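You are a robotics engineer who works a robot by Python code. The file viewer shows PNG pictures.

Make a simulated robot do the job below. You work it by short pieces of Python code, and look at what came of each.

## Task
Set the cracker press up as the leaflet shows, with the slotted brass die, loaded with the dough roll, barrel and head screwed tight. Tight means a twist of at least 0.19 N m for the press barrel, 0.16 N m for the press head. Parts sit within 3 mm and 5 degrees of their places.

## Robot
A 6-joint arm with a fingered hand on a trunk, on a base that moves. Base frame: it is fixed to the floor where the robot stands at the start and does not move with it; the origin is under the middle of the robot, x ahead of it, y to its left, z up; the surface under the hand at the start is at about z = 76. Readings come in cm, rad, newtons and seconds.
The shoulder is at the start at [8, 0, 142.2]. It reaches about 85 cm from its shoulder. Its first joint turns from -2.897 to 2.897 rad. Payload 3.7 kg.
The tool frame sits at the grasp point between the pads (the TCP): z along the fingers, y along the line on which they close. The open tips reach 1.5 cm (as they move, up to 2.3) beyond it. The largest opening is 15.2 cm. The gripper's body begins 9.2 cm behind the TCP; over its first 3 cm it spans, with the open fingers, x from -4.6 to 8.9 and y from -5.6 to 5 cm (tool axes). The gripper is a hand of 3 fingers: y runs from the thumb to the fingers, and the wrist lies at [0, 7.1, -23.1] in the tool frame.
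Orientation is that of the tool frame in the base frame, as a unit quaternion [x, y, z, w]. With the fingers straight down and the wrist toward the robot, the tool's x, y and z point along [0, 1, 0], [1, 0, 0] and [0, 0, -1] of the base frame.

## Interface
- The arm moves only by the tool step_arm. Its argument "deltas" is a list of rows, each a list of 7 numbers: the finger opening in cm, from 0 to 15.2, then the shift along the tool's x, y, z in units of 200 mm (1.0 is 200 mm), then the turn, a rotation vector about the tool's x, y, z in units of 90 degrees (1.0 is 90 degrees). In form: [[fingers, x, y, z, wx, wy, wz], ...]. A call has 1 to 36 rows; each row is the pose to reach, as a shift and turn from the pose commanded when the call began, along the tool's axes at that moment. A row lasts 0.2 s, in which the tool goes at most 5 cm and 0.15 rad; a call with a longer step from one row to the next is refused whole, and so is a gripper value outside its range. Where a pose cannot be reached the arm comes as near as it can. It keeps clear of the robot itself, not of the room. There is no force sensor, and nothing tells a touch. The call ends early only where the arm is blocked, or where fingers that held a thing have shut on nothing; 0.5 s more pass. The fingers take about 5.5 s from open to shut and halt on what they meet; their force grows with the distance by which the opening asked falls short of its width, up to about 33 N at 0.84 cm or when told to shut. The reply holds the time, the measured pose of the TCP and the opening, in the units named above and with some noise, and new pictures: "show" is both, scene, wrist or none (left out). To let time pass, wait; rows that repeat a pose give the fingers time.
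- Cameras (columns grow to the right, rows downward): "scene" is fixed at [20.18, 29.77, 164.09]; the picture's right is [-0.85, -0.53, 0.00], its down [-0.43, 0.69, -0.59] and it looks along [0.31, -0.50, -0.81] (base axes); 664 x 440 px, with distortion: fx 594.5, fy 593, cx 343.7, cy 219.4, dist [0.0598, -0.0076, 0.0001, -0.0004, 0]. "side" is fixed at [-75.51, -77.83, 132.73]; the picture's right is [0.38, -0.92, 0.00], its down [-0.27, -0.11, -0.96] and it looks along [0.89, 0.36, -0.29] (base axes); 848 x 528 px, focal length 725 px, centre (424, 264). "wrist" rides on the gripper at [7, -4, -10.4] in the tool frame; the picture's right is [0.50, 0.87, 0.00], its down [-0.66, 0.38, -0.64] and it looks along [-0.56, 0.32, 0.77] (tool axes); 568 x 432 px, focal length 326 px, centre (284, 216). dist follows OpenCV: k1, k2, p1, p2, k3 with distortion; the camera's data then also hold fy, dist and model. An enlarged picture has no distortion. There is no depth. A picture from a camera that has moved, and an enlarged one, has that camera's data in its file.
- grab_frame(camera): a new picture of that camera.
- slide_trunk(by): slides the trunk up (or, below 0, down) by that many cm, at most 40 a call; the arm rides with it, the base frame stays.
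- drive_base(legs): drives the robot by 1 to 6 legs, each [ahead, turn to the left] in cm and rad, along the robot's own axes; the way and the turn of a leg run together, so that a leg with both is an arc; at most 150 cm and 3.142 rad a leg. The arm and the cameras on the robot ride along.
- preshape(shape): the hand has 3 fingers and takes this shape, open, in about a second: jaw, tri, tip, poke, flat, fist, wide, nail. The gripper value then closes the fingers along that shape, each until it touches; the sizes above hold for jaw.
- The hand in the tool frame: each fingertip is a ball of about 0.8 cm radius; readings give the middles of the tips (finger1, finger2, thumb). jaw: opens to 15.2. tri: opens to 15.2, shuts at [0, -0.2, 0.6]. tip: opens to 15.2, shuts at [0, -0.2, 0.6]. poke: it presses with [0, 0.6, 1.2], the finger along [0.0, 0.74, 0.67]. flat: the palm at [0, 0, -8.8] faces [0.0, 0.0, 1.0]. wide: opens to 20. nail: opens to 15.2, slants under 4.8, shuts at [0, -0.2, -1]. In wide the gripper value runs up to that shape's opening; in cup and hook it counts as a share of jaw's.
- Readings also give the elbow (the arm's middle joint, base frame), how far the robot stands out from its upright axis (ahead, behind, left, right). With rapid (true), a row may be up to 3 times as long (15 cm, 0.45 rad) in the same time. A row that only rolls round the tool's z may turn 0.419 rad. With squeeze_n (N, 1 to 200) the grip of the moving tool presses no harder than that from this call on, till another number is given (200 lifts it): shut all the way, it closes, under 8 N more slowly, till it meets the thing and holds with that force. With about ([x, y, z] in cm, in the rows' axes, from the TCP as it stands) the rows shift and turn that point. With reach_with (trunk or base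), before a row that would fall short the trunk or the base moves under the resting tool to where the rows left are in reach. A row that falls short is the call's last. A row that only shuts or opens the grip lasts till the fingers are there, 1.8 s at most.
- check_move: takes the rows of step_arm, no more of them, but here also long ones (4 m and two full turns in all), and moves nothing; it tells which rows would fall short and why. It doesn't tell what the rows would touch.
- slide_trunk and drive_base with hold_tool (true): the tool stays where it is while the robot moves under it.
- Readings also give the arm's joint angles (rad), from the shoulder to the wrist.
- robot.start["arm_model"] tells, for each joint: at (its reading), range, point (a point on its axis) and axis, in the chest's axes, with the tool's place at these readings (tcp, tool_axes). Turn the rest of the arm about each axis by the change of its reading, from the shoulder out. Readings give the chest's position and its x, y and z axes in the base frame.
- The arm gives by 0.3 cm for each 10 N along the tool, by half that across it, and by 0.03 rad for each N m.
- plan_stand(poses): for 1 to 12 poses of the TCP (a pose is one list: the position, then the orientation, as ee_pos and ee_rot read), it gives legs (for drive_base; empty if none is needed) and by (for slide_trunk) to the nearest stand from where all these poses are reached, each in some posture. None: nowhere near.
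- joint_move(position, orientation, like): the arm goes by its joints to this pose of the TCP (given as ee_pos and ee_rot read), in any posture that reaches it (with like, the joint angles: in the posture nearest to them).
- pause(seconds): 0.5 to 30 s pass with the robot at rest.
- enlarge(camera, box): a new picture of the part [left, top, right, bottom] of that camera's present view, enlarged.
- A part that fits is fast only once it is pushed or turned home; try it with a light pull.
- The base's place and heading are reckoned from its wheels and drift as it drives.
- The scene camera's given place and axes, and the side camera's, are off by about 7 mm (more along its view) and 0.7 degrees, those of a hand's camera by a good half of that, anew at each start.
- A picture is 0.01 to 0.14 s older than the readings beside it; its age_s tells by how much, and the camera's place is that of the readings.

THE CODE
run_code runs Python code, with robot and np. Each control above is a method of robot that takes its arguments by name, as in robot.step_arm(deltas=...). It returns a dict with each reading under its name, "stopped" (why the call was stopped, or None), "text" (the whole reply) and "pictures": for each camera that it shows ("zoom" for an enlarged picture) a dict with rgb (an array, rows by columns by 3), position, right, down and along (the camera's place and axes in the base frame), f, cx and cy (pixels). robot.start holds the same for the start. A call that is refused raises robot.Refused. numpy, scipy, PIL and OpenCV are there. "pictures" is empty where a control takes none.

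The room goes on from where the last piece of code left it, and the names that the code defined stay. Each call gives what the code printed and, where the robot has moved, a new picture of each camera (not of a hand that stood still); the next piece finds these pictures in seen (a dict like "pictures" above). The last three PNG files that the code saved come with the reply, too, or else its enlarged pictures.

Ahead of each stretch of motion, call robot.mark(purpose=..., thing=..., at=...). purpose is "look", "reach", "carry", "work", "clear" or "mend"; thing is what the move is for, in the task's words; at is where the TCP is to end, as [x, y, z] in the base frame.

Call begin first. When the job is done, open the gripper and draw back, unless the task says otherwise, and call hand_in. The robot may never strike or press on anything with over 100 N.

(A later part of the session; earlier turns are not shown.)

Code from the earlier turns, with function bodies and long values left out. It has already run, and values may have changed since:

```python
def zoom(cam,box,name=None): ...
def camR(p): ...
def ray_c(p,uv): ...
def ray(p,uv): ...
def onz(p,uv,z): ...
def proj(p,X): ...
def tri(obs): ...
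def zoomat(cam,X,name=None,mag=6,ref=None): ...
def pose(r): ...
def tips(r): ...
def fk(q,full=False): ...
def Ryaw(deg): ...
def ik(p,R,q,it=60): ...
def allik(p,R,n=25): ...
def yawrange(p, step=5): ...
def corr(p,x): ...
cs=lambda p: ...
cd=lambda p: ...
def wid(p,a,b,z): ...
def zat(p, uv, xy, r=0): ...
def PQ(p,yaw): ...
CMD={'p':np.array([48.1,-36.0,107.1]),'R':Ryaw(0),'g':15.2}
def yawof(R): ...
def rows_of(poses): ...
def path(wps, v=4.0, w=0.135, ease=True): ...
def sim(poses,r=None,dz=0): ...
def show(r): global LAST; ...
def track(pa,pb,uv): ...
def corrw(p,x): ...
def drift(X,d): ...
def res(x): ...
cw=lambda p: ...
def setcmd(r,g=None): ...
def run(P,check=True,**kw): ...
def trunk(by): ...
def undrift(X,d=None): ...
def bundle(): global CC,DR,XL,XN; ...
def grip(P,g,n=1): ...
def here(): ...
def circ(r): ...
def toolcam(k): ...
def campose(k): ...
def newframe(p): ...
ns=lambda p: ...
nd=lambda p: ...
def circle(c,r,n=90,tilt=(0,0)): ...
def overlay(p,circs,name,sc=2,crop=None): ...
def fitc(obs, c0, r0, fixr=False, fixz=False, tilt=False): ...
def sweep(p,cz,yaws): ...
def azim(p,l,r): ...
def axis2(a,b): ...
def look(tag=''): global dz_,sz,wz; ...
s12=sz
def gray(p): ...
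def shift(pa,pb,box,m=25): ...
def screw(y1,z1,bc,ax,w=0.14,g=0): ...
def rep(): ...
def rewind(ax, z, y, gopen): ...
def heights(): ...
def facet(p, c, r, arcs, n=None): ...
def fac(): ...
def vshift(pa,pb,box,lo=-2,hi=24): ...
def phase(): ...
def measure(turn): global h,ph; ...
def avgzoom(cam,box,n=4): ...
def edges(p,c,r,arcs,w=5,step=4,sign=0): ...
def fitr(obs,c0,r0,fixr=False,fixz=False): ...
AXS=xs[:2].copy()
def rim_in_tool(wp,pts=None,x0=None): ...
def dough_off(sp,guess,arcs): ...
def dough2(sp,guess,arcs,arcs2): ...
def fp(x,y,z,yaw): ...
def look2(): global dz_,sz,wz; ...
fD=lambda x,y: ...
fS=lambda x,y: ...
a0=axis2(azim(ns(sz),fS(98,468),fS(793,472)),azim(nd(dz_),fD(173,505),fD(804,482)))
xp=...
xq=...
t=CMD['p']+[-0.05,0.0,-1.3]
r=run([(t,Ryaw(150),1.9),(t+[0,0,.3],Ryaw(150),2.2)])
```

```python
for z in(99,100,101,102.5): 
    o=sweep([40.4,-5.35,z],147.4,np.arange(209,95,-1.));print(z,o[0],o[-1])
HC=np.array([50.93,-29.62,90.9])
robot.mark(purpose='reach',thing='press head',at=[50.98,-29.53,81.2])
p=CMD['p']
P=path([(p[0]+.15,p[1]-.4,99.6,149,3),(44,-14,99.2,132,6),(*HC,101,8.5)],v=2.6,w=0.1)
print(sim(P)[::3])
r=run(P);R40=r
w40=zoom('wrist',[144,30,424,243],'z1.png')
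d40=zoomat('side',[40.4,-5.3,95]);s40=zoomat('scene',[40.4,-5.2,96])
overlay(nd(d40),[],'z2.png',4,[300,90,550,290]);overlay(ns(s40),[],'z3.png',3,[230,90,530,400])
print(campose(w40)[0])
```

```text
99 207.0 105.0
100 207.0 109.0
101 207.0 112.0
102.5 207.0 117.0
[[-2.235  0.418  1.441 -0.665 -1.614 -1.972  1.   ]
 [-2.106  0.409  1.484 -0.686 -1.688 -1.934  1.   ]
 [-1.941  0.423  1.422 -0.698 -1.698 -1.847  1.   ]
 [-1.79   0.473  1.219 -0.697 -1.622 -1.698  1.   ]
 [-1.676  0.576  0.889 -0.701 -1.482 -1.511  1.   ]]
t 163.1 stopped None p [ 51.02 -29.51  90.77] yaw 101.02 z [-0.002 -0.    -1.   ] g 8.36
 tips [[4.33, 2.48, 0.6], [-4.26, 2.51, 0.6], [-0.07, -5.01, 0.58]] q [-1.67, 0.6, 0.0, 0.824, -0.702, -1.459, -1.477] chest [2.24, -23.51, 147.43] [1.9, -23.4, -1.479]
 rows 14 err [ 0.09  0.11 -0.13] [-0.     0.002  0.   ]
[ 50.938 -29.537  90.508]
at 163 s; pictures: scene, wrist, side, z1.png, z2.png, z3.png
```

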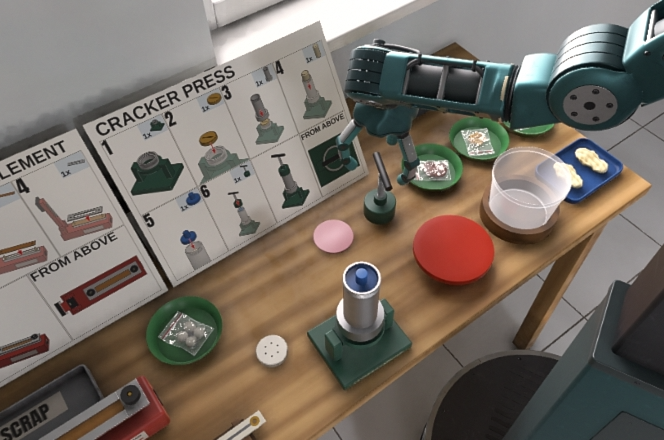

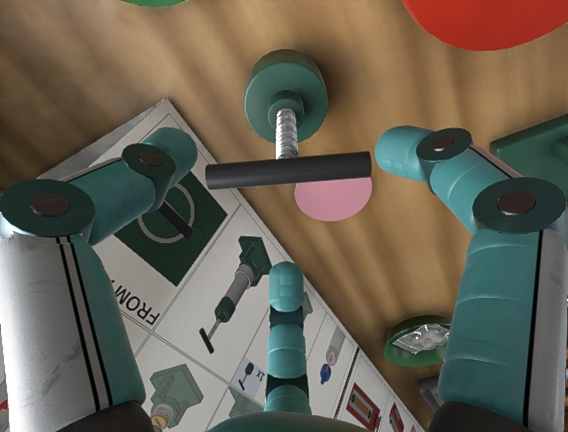

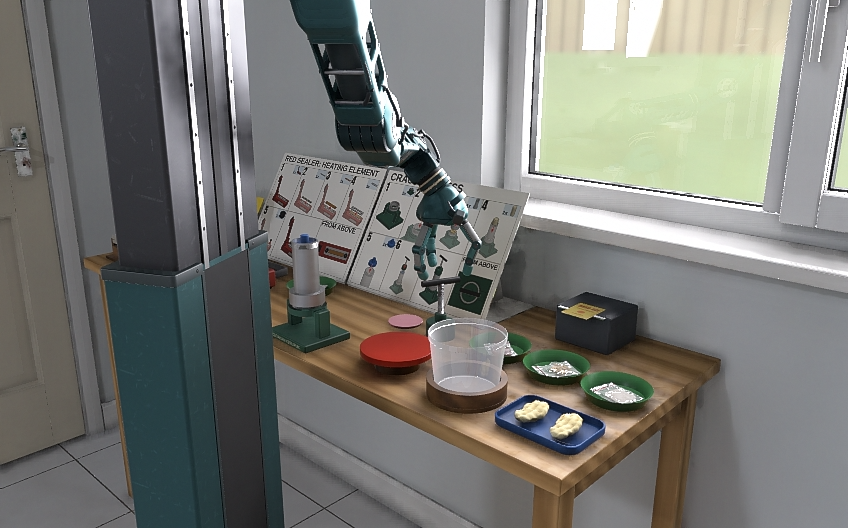

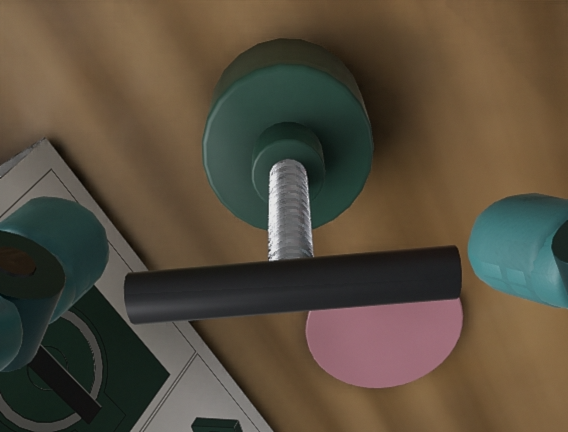

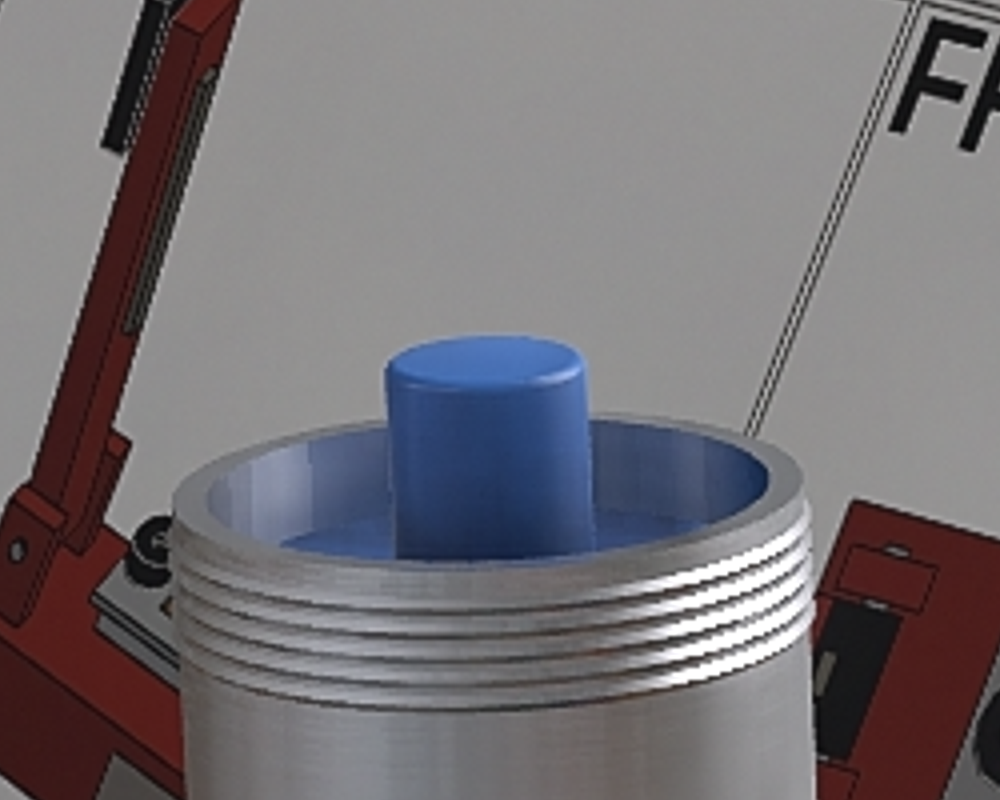

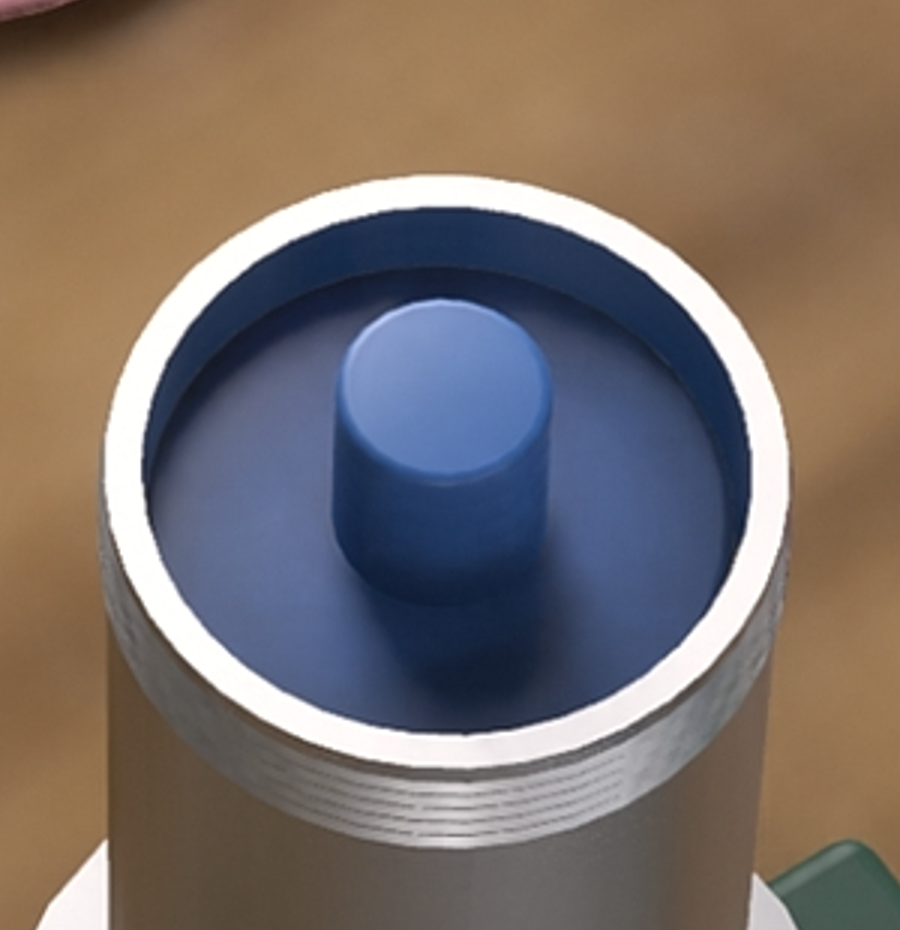

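```python
print('stem top',tri([(nd(d40),fD(486,361)),(ns(s40),fS(444,386))]))
k=toolcam(w40);e=onz(k,[(126,298),(460,272)],3.03);v=Ryaw(101)@(e[1]-e[0]);print(e.mean(0),np.linalg.norm(v),np.degrees(np.arctan2(v[1],v[0])))
xc=fitr([(k,[(203,150),(373,148),(288,64),(235,212),(342,211)])],np.array([0,0,11.15]),2.88,fixz=True)
r=trunk(-9.6)
w41=zoom('wrist',[124,80,444,323],'z1.png')
d41=zoomat('side',[51,-29.5,85],'z2.png',5)
s41=zoomat('scene',[51,-29.5,83],'z3.png',5)
print(campose(w41)[0])
```

```text
stem top (array([40.531, -5.373, 97.271]), [0.04, 0.04])
[ 0.046 -0.032  3.03 ] 8.239322771443758 135.8628306279508
   [ 0.165 -0.086 11.15   2.856] med 0.29 7
t 164.8 stopped None p [ 50.9  -29.39  81.21] yaw 101.02 z [-0.002 -0.    -1.   ] g 8.36
 tips [[4.33, 2.48, 0.6], [-4.26, 2.51, 0.6], [-0.07, -5.01, 0.58]] q [-1.67, 0.599, 0.0, 0.834, -0.702, -1.464, -1.484] chest [2.25, -23.54, 137.52] [1.9, -23.4, -1.479]
 err [-0.03  0.23 -0.09]
[ 50.976 -29.478  81.073]
at 165 s; pictures: scene, wrist, side, z1.png, z2.png, z3.png
```

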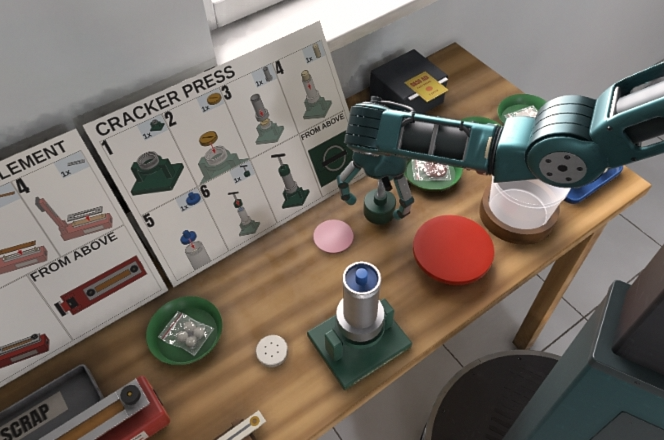

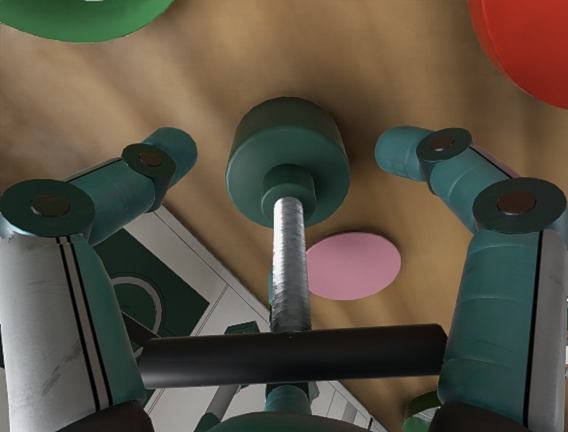

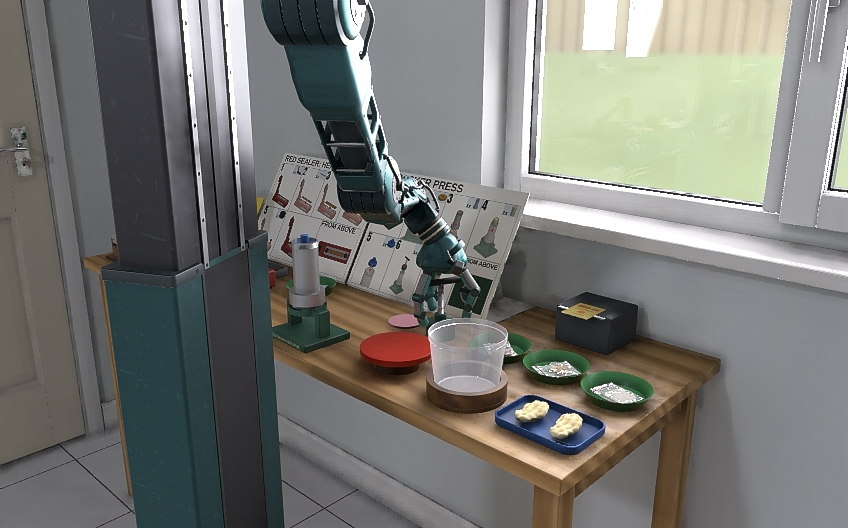

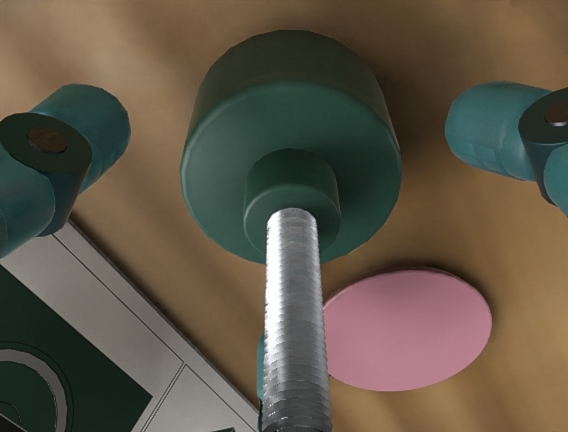

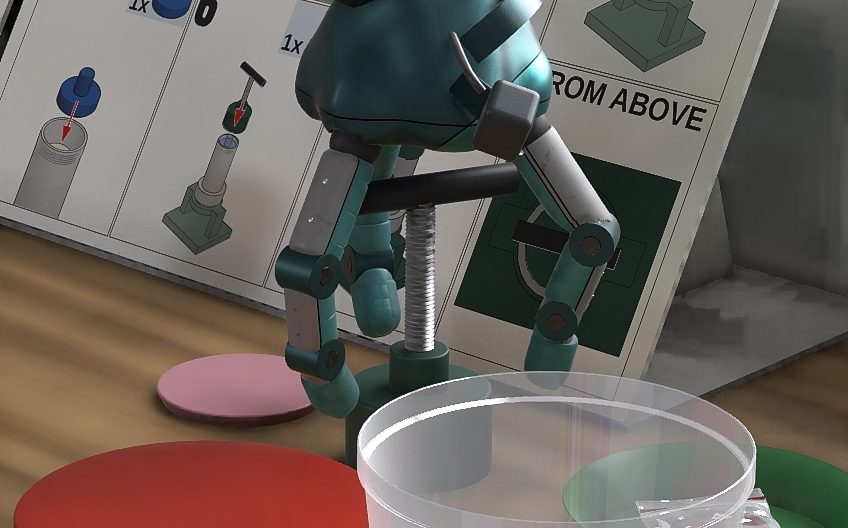

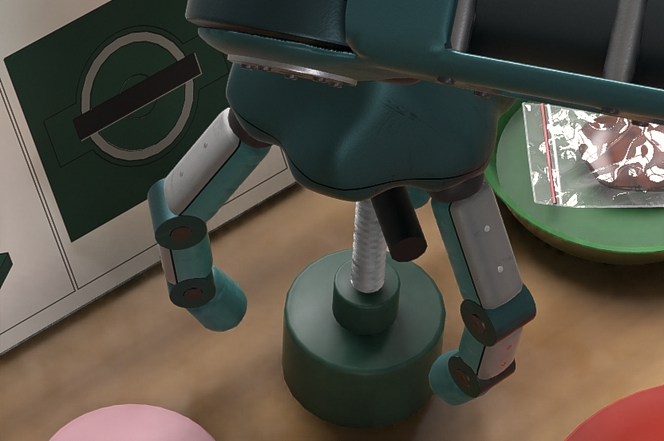

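```python
k=toolcam(w41)
xc=fitr([(k,[(180,176),(402,174),(291,82),(225,244),(358,243)])],np.array([0,0,1.7]),2.86,fixr=True)
print('boss top',onz(k,(293,224),0.1), 'cap top z',zat(nd(d41),(419,383),[50.98,-29.53],0),'boss top z',zat(nd(d41),(419,348),[50.98,-29.53],0))
p=CMD['p'].copy();R_=CMD['R']
P=[(p+[0,0,dz],R_,g) for dz,g in[(.1,7.8),(.2,7.25),(.25,6.7),(.26,6.15),(.27,5.6),(.26,5.05),(.25,4.5),(.22,3.95),(.15,3.4),(.08,3.0),(.02,3.0)]]
r=run(grip(P,0),squeeze_n=16);hc=circ(r);R42=r
w42=zoom('wrist',[124,80,444,323],'z1.png')
d42=zoomat('side',[51,-29.5,85],'z2.png',5)
s42=zoomat('scene',[51,-29.5,83],'z3.png',5)
print(campose(w42)[0])
```

```text
[ 0.102 -0.028  1.887  2.86 ] med 0.31 7
boss top [ 0.112 -0.028  0.1  ] cap top z 79.58 boss top z 81.07
t 169.8 stopped None p [ 50.89 -29.37  81.22] yaw 101.02 z [-0.002 -0.    -1.   ] g 1.93
 tips [[1.72, 0.99, 0.51], [-1.42, 0.86, 0.57], [0.01, -1.74, 0.59]] q [-1.672, 0.597, 0.0, 0.836, -0.702, -1.466, -1.484] chest [2.3, -23.56, 137.51] [1.9, -23.4, -1.479]
 rows 12 err [-0.04  0.25 -0.1 ] [-0.     0.002  0.   ]
 tip circle centre (tool) [0.186 0.05  0.557] r 1.80 base [ 50.697 -29.356  80.664]
[ 50.97  -29.459  81.069]
at 170 s; pictures: scene, wrist, side, z1.png, z2.png, z3.png
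```

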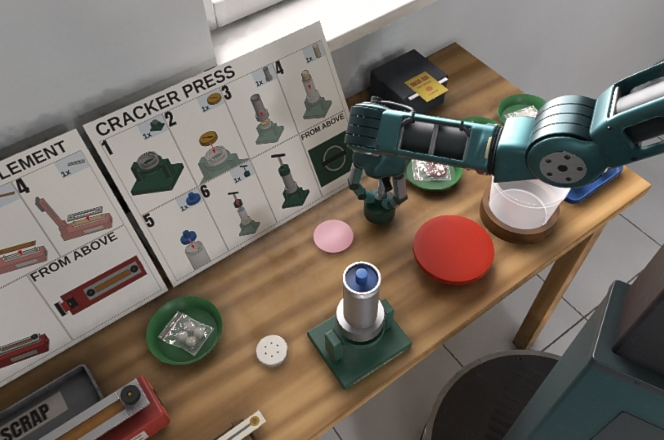

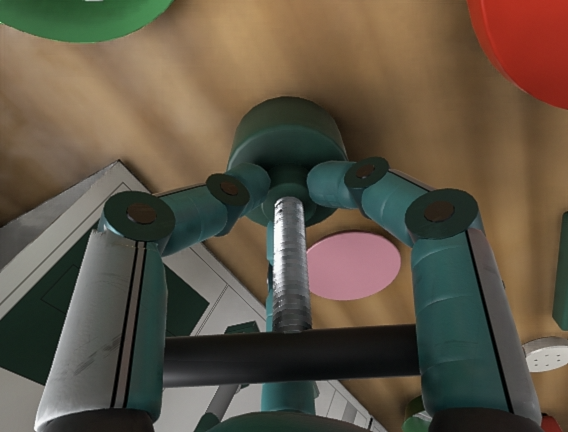

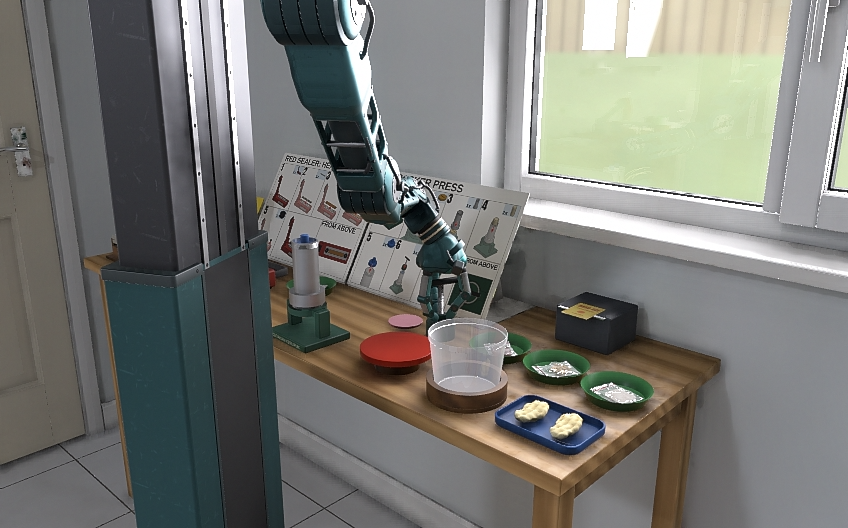

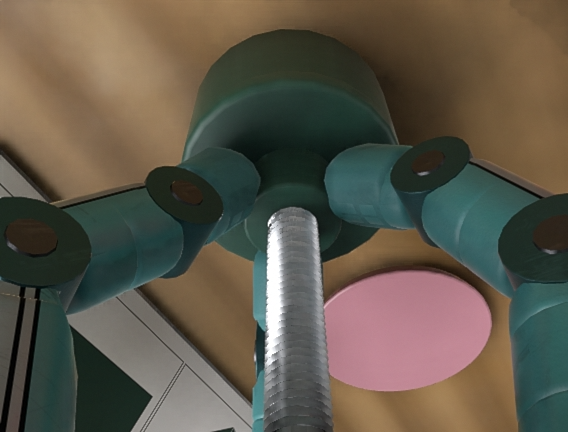

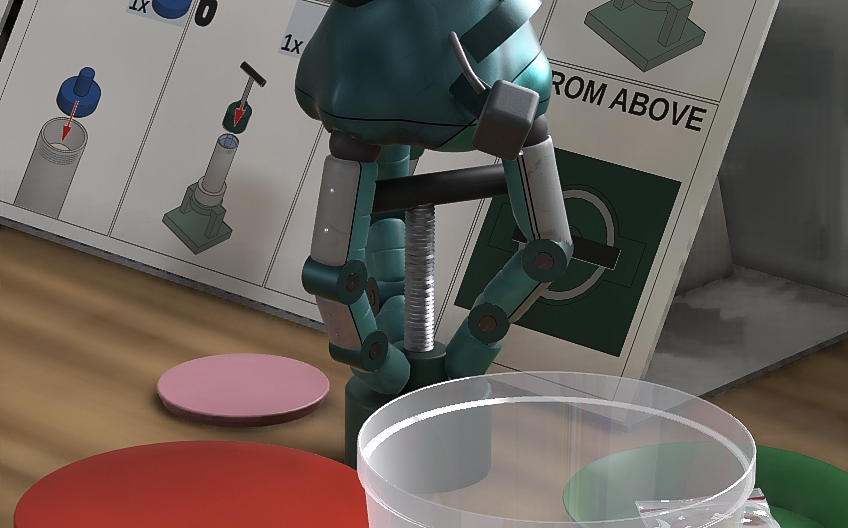

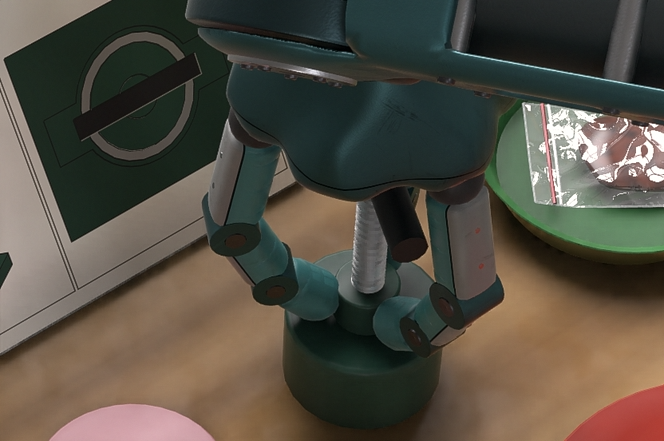

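```python
hc=np.array([0.11,-0.01,0]);AXC=np.array([40.37,-5.34,0])
t=AXC-Ryaw(206)@hc
robot.mark(purpose='carry',thing='press head',at=[float(t[0]),float(t[1]),100.3])
r=trunk(9.8);circ(r);p=CMD['p']
w43=zoom('wrist',[124,80,444,323]);sh=shift(w42,w43,(230,20,360,120));print(sh,shift(w42,w43,(255,190,335,260)))
P=path([(49,-24.5,97.5,128,0),(44.5,-14,103.2,170,0),(t[0]+.5,t[1]-1.1,103.7,201,0),(t[0],t[1],102.0,206,0)],v=3,w=0.13)
print(sim(P)[-5:])
if r['grip_width']>1.6:
    r=run(P);circ(r);R44=r
def look3():
    global wz,dz_,sz
    wz=zoom('wrist',[124,50,444,293],'z1.png')
    dz_=zoomat('side',[40.4,-5.3,99],'z2.png');sz=zoomat('scene',[40.4,-5.2,96],'z3.png')
    p,R=campose(wz);print(' cam pose',p,'%.2f'%(yawof(R)%360),R[:,2])
look3()
```

```text
t 171.6 stopped None p [ 51.09 -29.23  90.76] yaw 101.02 z [-0.002 -0.    -1.   ] g 1.98
 tips [[1.55, 0.84, 0.47], [-1.39, 0.77, 0.45], [0.01, -1.74, 0.59]] q [-1.672, 0.6, 0.0, 0.827, -0.703, -1.463, -1.478] chest [2.4, -23.52, 147.37] [1.9, -23.4, -1.479]
 err [ 0.16  0.39 -0.36]
 tip circle centre (tool) [ 0.1   -0.044  0.503] r 1.70 base [ 50.999 -29.293  90.257]
[-5.624  4.177  0.84 ] [-0.14  -0.354  0.949]
[[-2.049  0.326  1.786 -0.294 -1.473 -2.745  1.   ]
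 [-2.078  0.324  1.793 -0.237 -1.456 -2.824  1.   ]
 [-2.104  0.326  1.793 -0.178 -1.44  -2.905  1.   ]
 [-2.118  0.317  1.767 -0.14  -1.398 -2.952  1.   ]
 [-2.122  0.311  1.747 -0.124 -1.369 -2.97   1.   ]]
t 175.5 stopped None p [ 40.4   -5.09 101.97] yaw -153.85 z [ 0.001 -0.006 -1.   ] g 2.0
 tips [[1.55, 0.84, 0.47], [-1.39, 0.77, 0.45], [0.01, -1.74, 0.59]] q [-2.128, 0.318, 0.0, 1.733, -0.129, -1.365, -2.971] chest [2.36, -23.52, 147.37] [1.9, -23.4, -1.479]
 rows 17 err [ 0.087  0.156 -0.03 ] [-0.006 -0.001  0.003]
 tip circle centre (tool) [ 0.1   -0.044  0.503] r 1.70 base [ 40.485  -5.163 101.467]
 cam pose [ 40.323  -5.132 102.055] 206.12 [ 0.001 -0.003 -1.   ]
at 176 s; pictures: scene, wrist, side, z1.png, z2.png, z3.png
```

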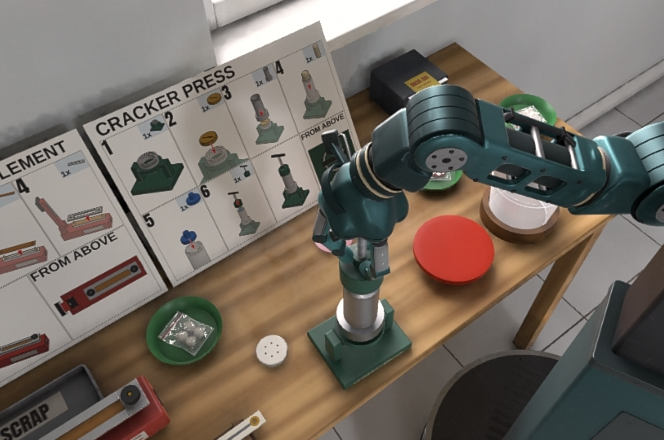

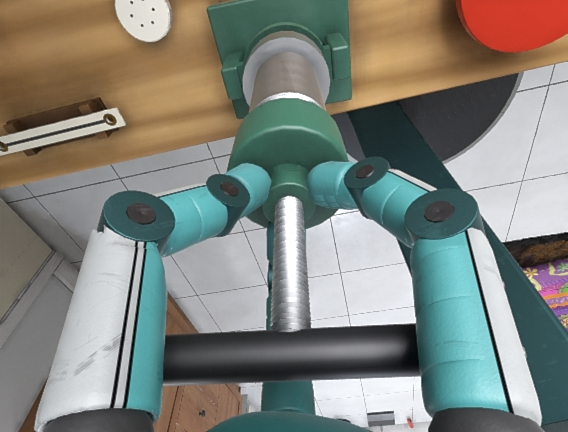

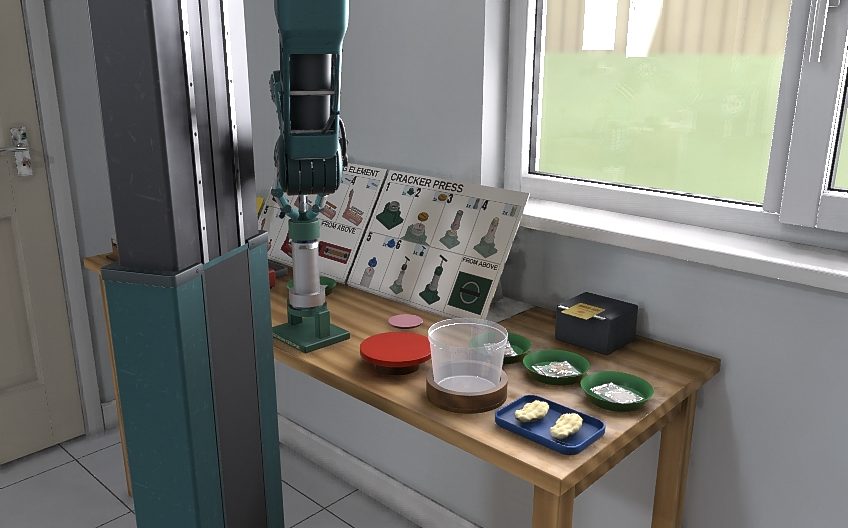

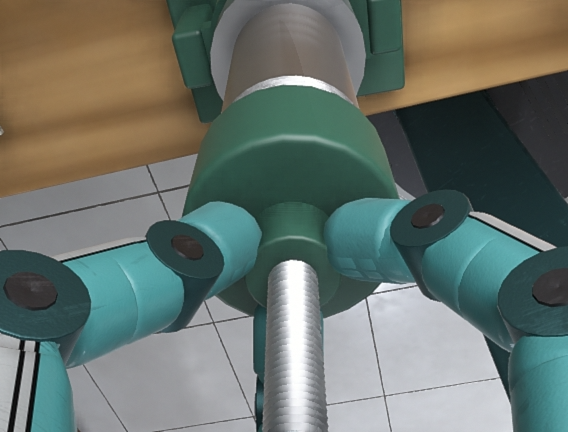

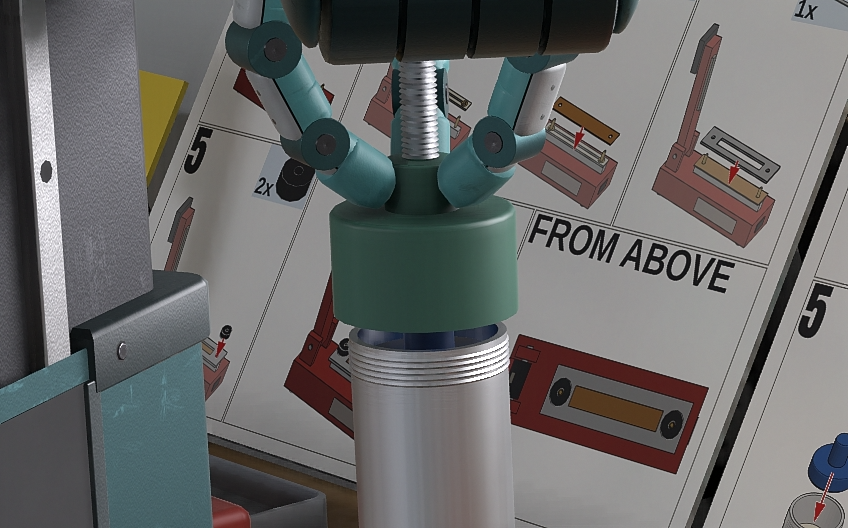

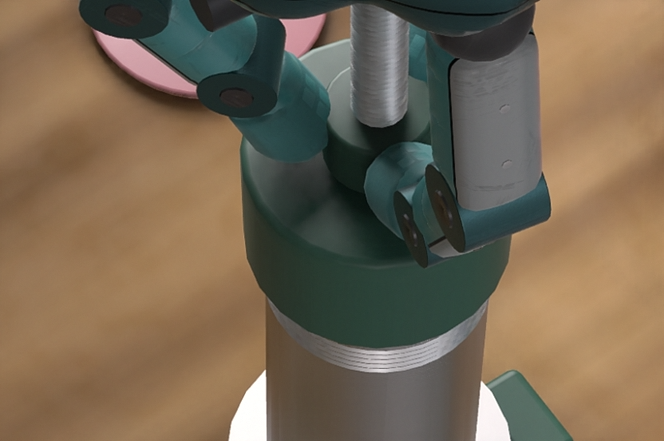

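```python
b0=axis2(azim(ns(sz),(266,350),(484.5,350)),azim(nd(dz_),(353,400),(511,396)));print(b0-AXS)
print('cap low',axis2(azim(ns(sz),(245,245),(510,245)),azim(nd(dz_),(333.5,308),(517.5,303)))-b0)
print('cap top',axis2(azim(ns(sz),(351,100),(408,100)),azim(nd(dz_),(330,215),(515,210)))-b0)
print('rod',axis2(azim(ns(sz),(351,15),(409.5,15)),azim(nd(dz_),(399,70),(436.5,69)))-b0)
print('bottom z',zat(nd(dz_),(426,333),AXS,2.88))
overlay(ns(sz),[circle([*AXS,96.8],2.88),circle([*AXS,100.3],2.88),circle([*AXS,101.85],1.165)],'z1.png',2)
overlay(nd(dz_),[circle([*AXS,96.8],2.88),circle([*AXS,100.3],2.88),circle([*AXS,96.2],2.5)],'z2.png',3,[280,130,580,400])
```

```text
[-0.052  0.029]
cap low [0.02  0.089]
cap top [0.112 0.094]
rod [0.189 0.078]
bottom z 96.92
at 176 s; pictures: z1.png, z2.png
```

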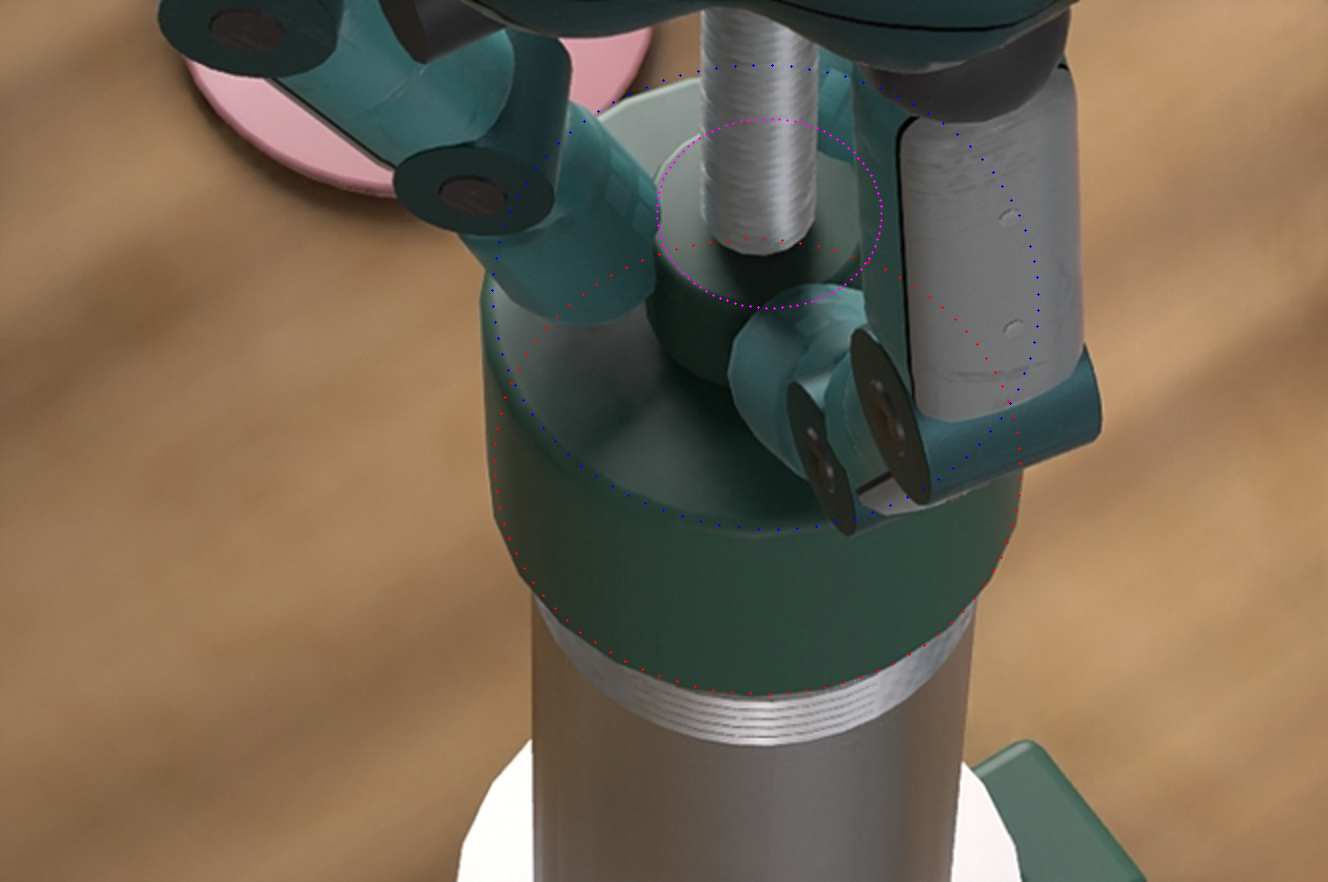

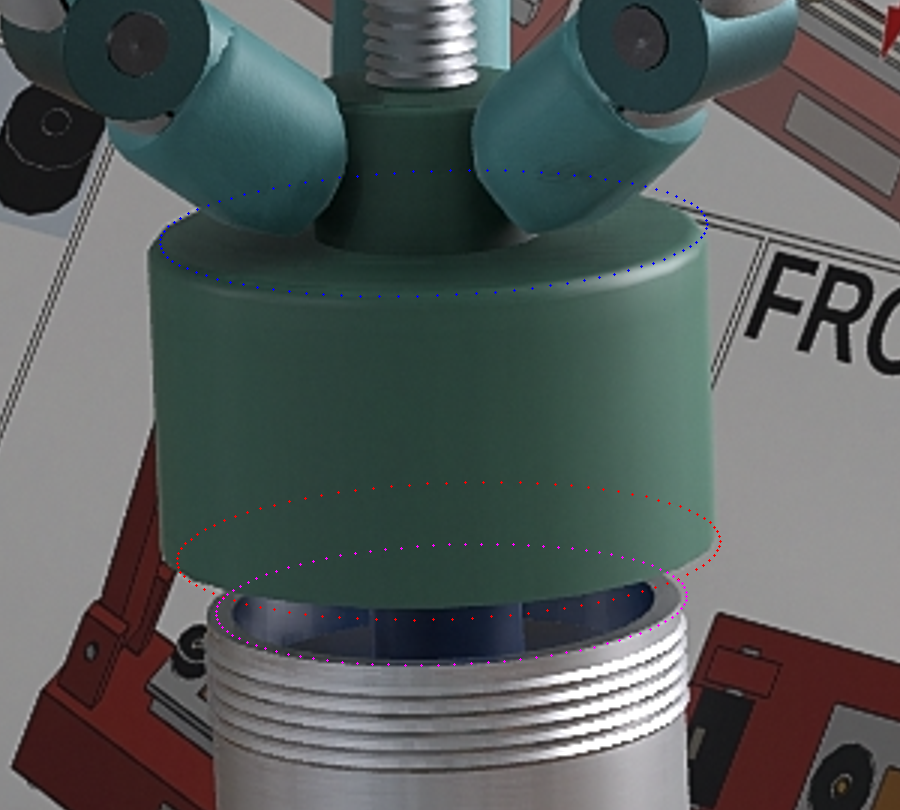

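```python
dH0,sH0,wH0=dz_,sz,wz
t=CMD['p']+[-0.03,-0.09,-1.6]
r=run(path([(t[0],t[1],t[2]+1.1,206,0),(*t,206,0)],v=0.5));circ(r)
look3()
print('cap',shift(dH0,dz_,(325,200,520,300),70),'in hand',shift(wH0,wz,(230,120,360,280)))
```

```text
t 177.2 stopped None p [ 40.22  -4.99 100.36] yaw -153.91 z [ 0.001 -0.003 -1.   ] g 2.05
 tips [[1.58, 0.93, 0.49], [-1.39, 0.77, 0.45], [0.01, -1.74, 0.59]] q [-2.128, 0.304, 0.0, 1.691, -0.133, -1.309, -2.96] chest [2.2, -23.68, 147.42] [1.9, -23.41, -1.479]
 rows 6 err [-0.063  0.346 -0.04 ] [-0.003 -0.001  0.002]
 tip circle centre (tool) [ 0.142 -0.021  0.51 ] r 1.72 base [40.302 -5.11  99.85 ]
 cam pose [ 40.209  -5.304 100.389] 205.98 [ 0.002 -0.004 -1.   ]
cap [ 0.977 47.257  0.85 ] in hand [1.26  1.567 0.984]
at 177 s; pictures: scene, wrist, side, z1.png, z2.png, z3.png
```

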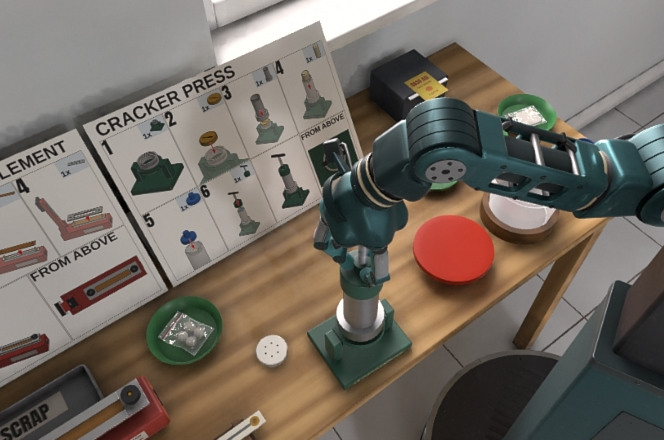

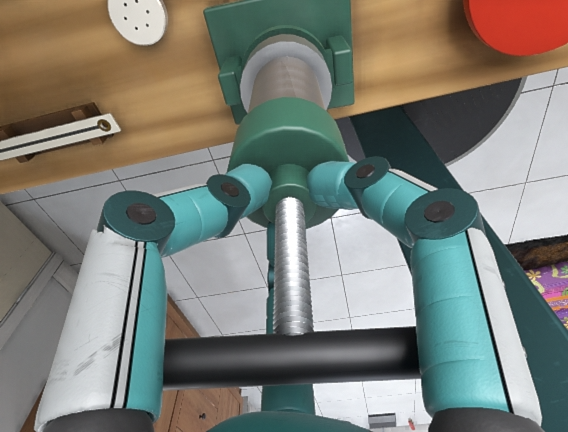

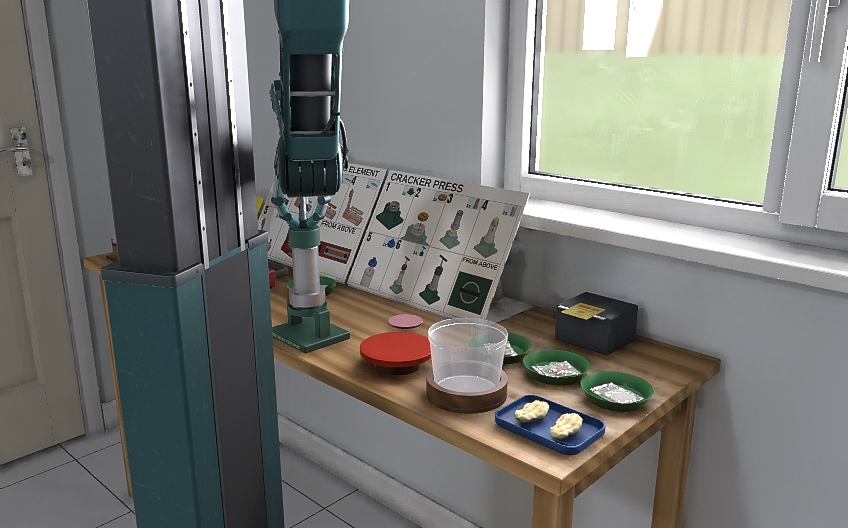

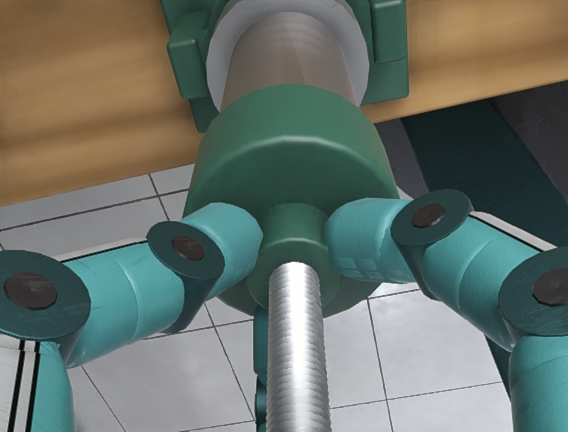

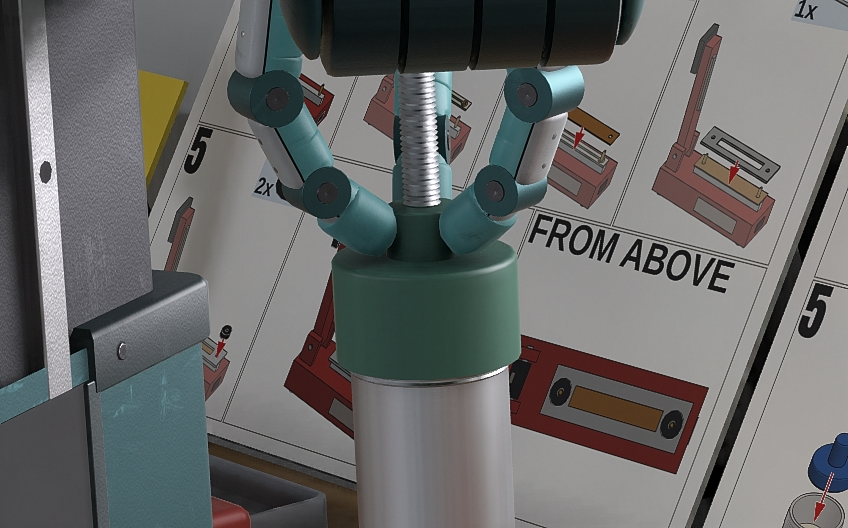

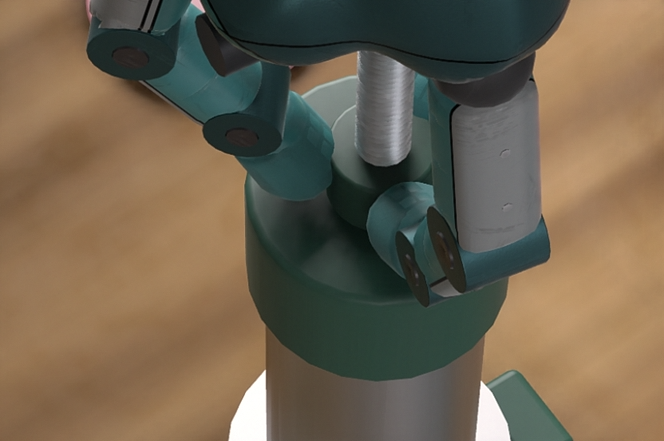

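```python
dH1,sH1,wH1=dz_,sz,wz
t=CMD['p']+[0.04,0.0,-0.35]
robot.mark(purpose='work',thing='press head',at=t.tolist())
r=run(path([(*t,206,0)],v=0.5));circ(r)
look3()
print('cap',vshift(dH1,dz_,(380,268,470,295)),vshift(dH1,dz_,(380,366,470,380)),'in hand',shift(wH1,wz,(230,120,360,280)))
```

```text
t 178.3 stopped None p [ 40.23  -4.98 100.32] yaw -153.91 z [ 0.004 -0.    -1.   ] g 2.06
 tips [[1.58, 0.93, 0.49], [-1.39, 0.77, 0.45], [-0.06, -1.57, 0.56]] q [-2.128, 0.304, 0.0, 1.688, -0.133, -1.304, -2.958] chest [2.14, -23.54, 147.38] [1.9, -23.4, -1.479]
 rows 3 err [-0.093  0.356  0.27 ] [-0.    -0.004  0.002]
 tip circle centre (tool) [0.136 0.089 0.5  ] r 1.67 base [40.212 -5.142 99.82 ]
 cam pose [ 40.236  -5.217 100.415] 206.02 [ 0.004 -0.003 -1.   ]
cap (0.05, 0.98) (0.0, 1.0) in hand [0.275 0.723 0.992]
at 178 s; pictures: scene, wrist, side, z1.png, z2.png, z3.png
```

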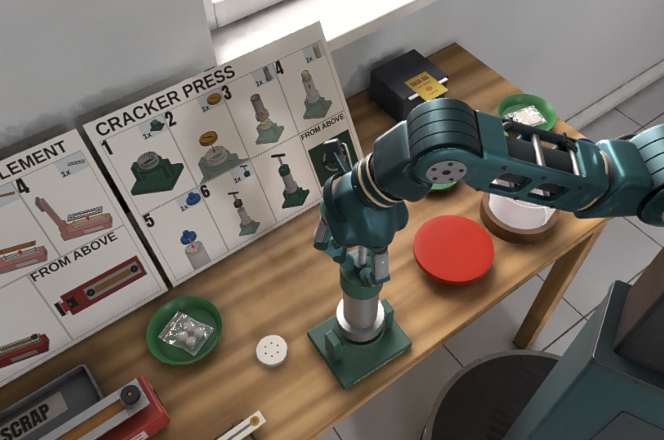

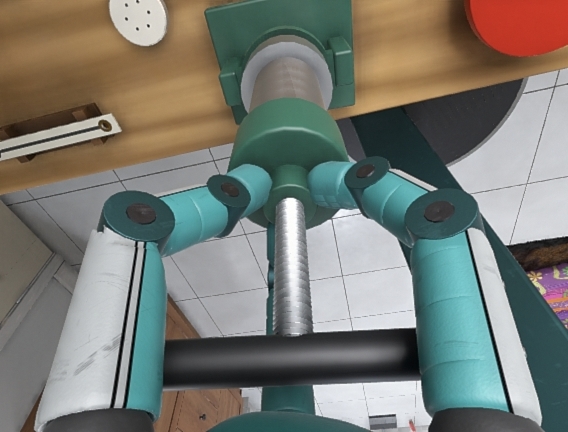

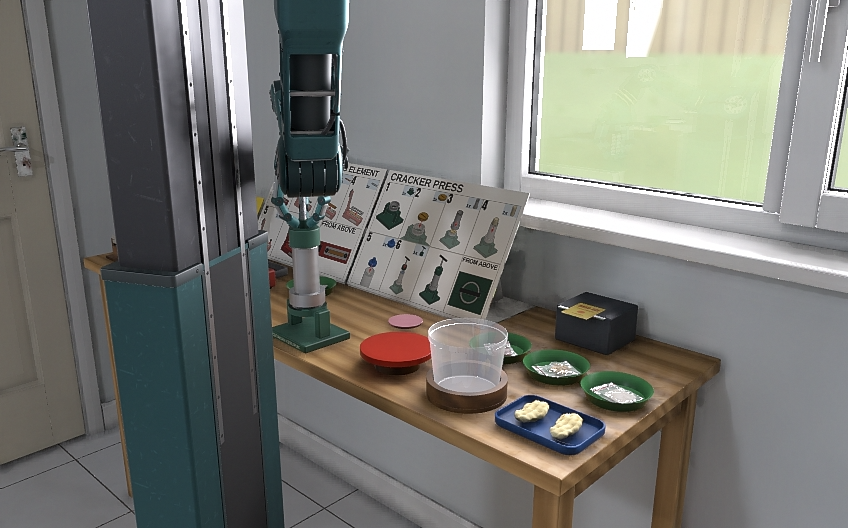

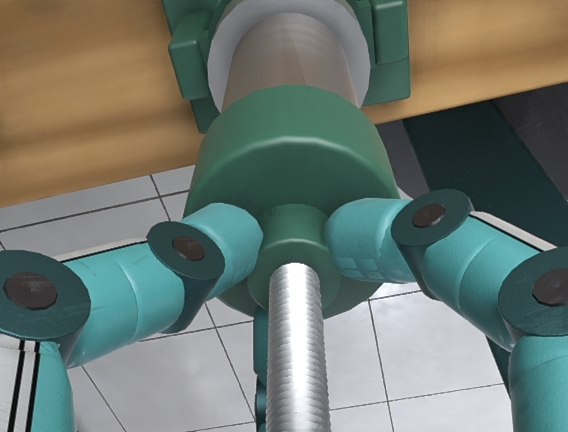

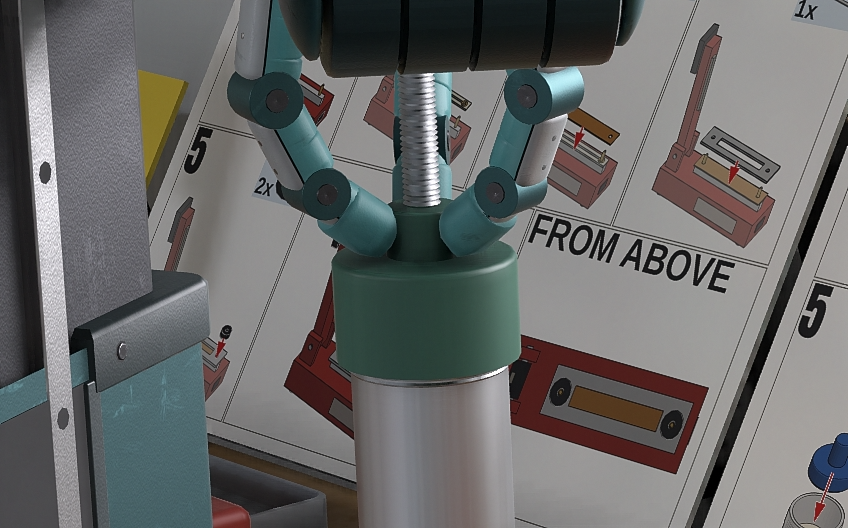

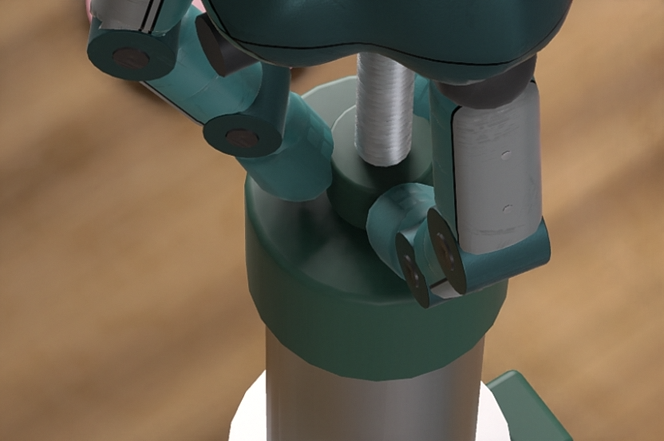

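```python
hc=np.array([0.11,0.03,0]);AXH=CMD['p']+CMD['R']@hc;print(AXH)
r=run(screw(115,100.2,hc,AXH));circ(r)
look3()
sS0=zoomat('scene',[40.4,-5.2,86])
def capdown(d):
    return [vshift(dH1,d,bx,-2,22) for bx in((380,268,470,295),(345,262,385,290),(470,260,512,288))]
print('cap',capdown(dz_),'in hand',shift(wH1,wz,(230,120,360,280)),'stand',shift(s12,sS0,(40,300,230,420)))
wf=robot.grab_frame(camera='wrist')['pictures']['wrist']
```

```text
[ 40.344  -5.448 100.05 ]
t 181.6 stopped None p [ 40.51  -5.24 100.29] yaw 115.18 z [ 0.005 -0.003 -1.   ] g 2.06
 tips [[1.61, 0.88, 0.46], [-1.39, 0.77, 0.45], [-0.03, -1.68, 0.65]] q [-2.239, 0.569, 0.0, 1.243, -0.724, -1.958, -1.482] chest [2.18, -23.62, 147.35] [1.9, -23.4, -1.479]
 rows 14 err [0.054 0.188 0.09 ] [-0.003 -0.005  0.003]
 tip circle centre (tool) [0.14  0.017 0.52 ] r 1.71 base [40.379 -5.286 99.77 ]
 cam pose [ 40.531  -5.185 100.207] 115.20 [ 0.006 -0.001 -1.   ]
cap [(1.45, 0.86), (1.55, 0.8), (1.6, 0.99)] in hand [-11.418   4.628   0.572] stand [-0.228  0.115  0.993]
at 182 s; pictures: scene, wrist, side, z1.png, z2.png, z3.png
```

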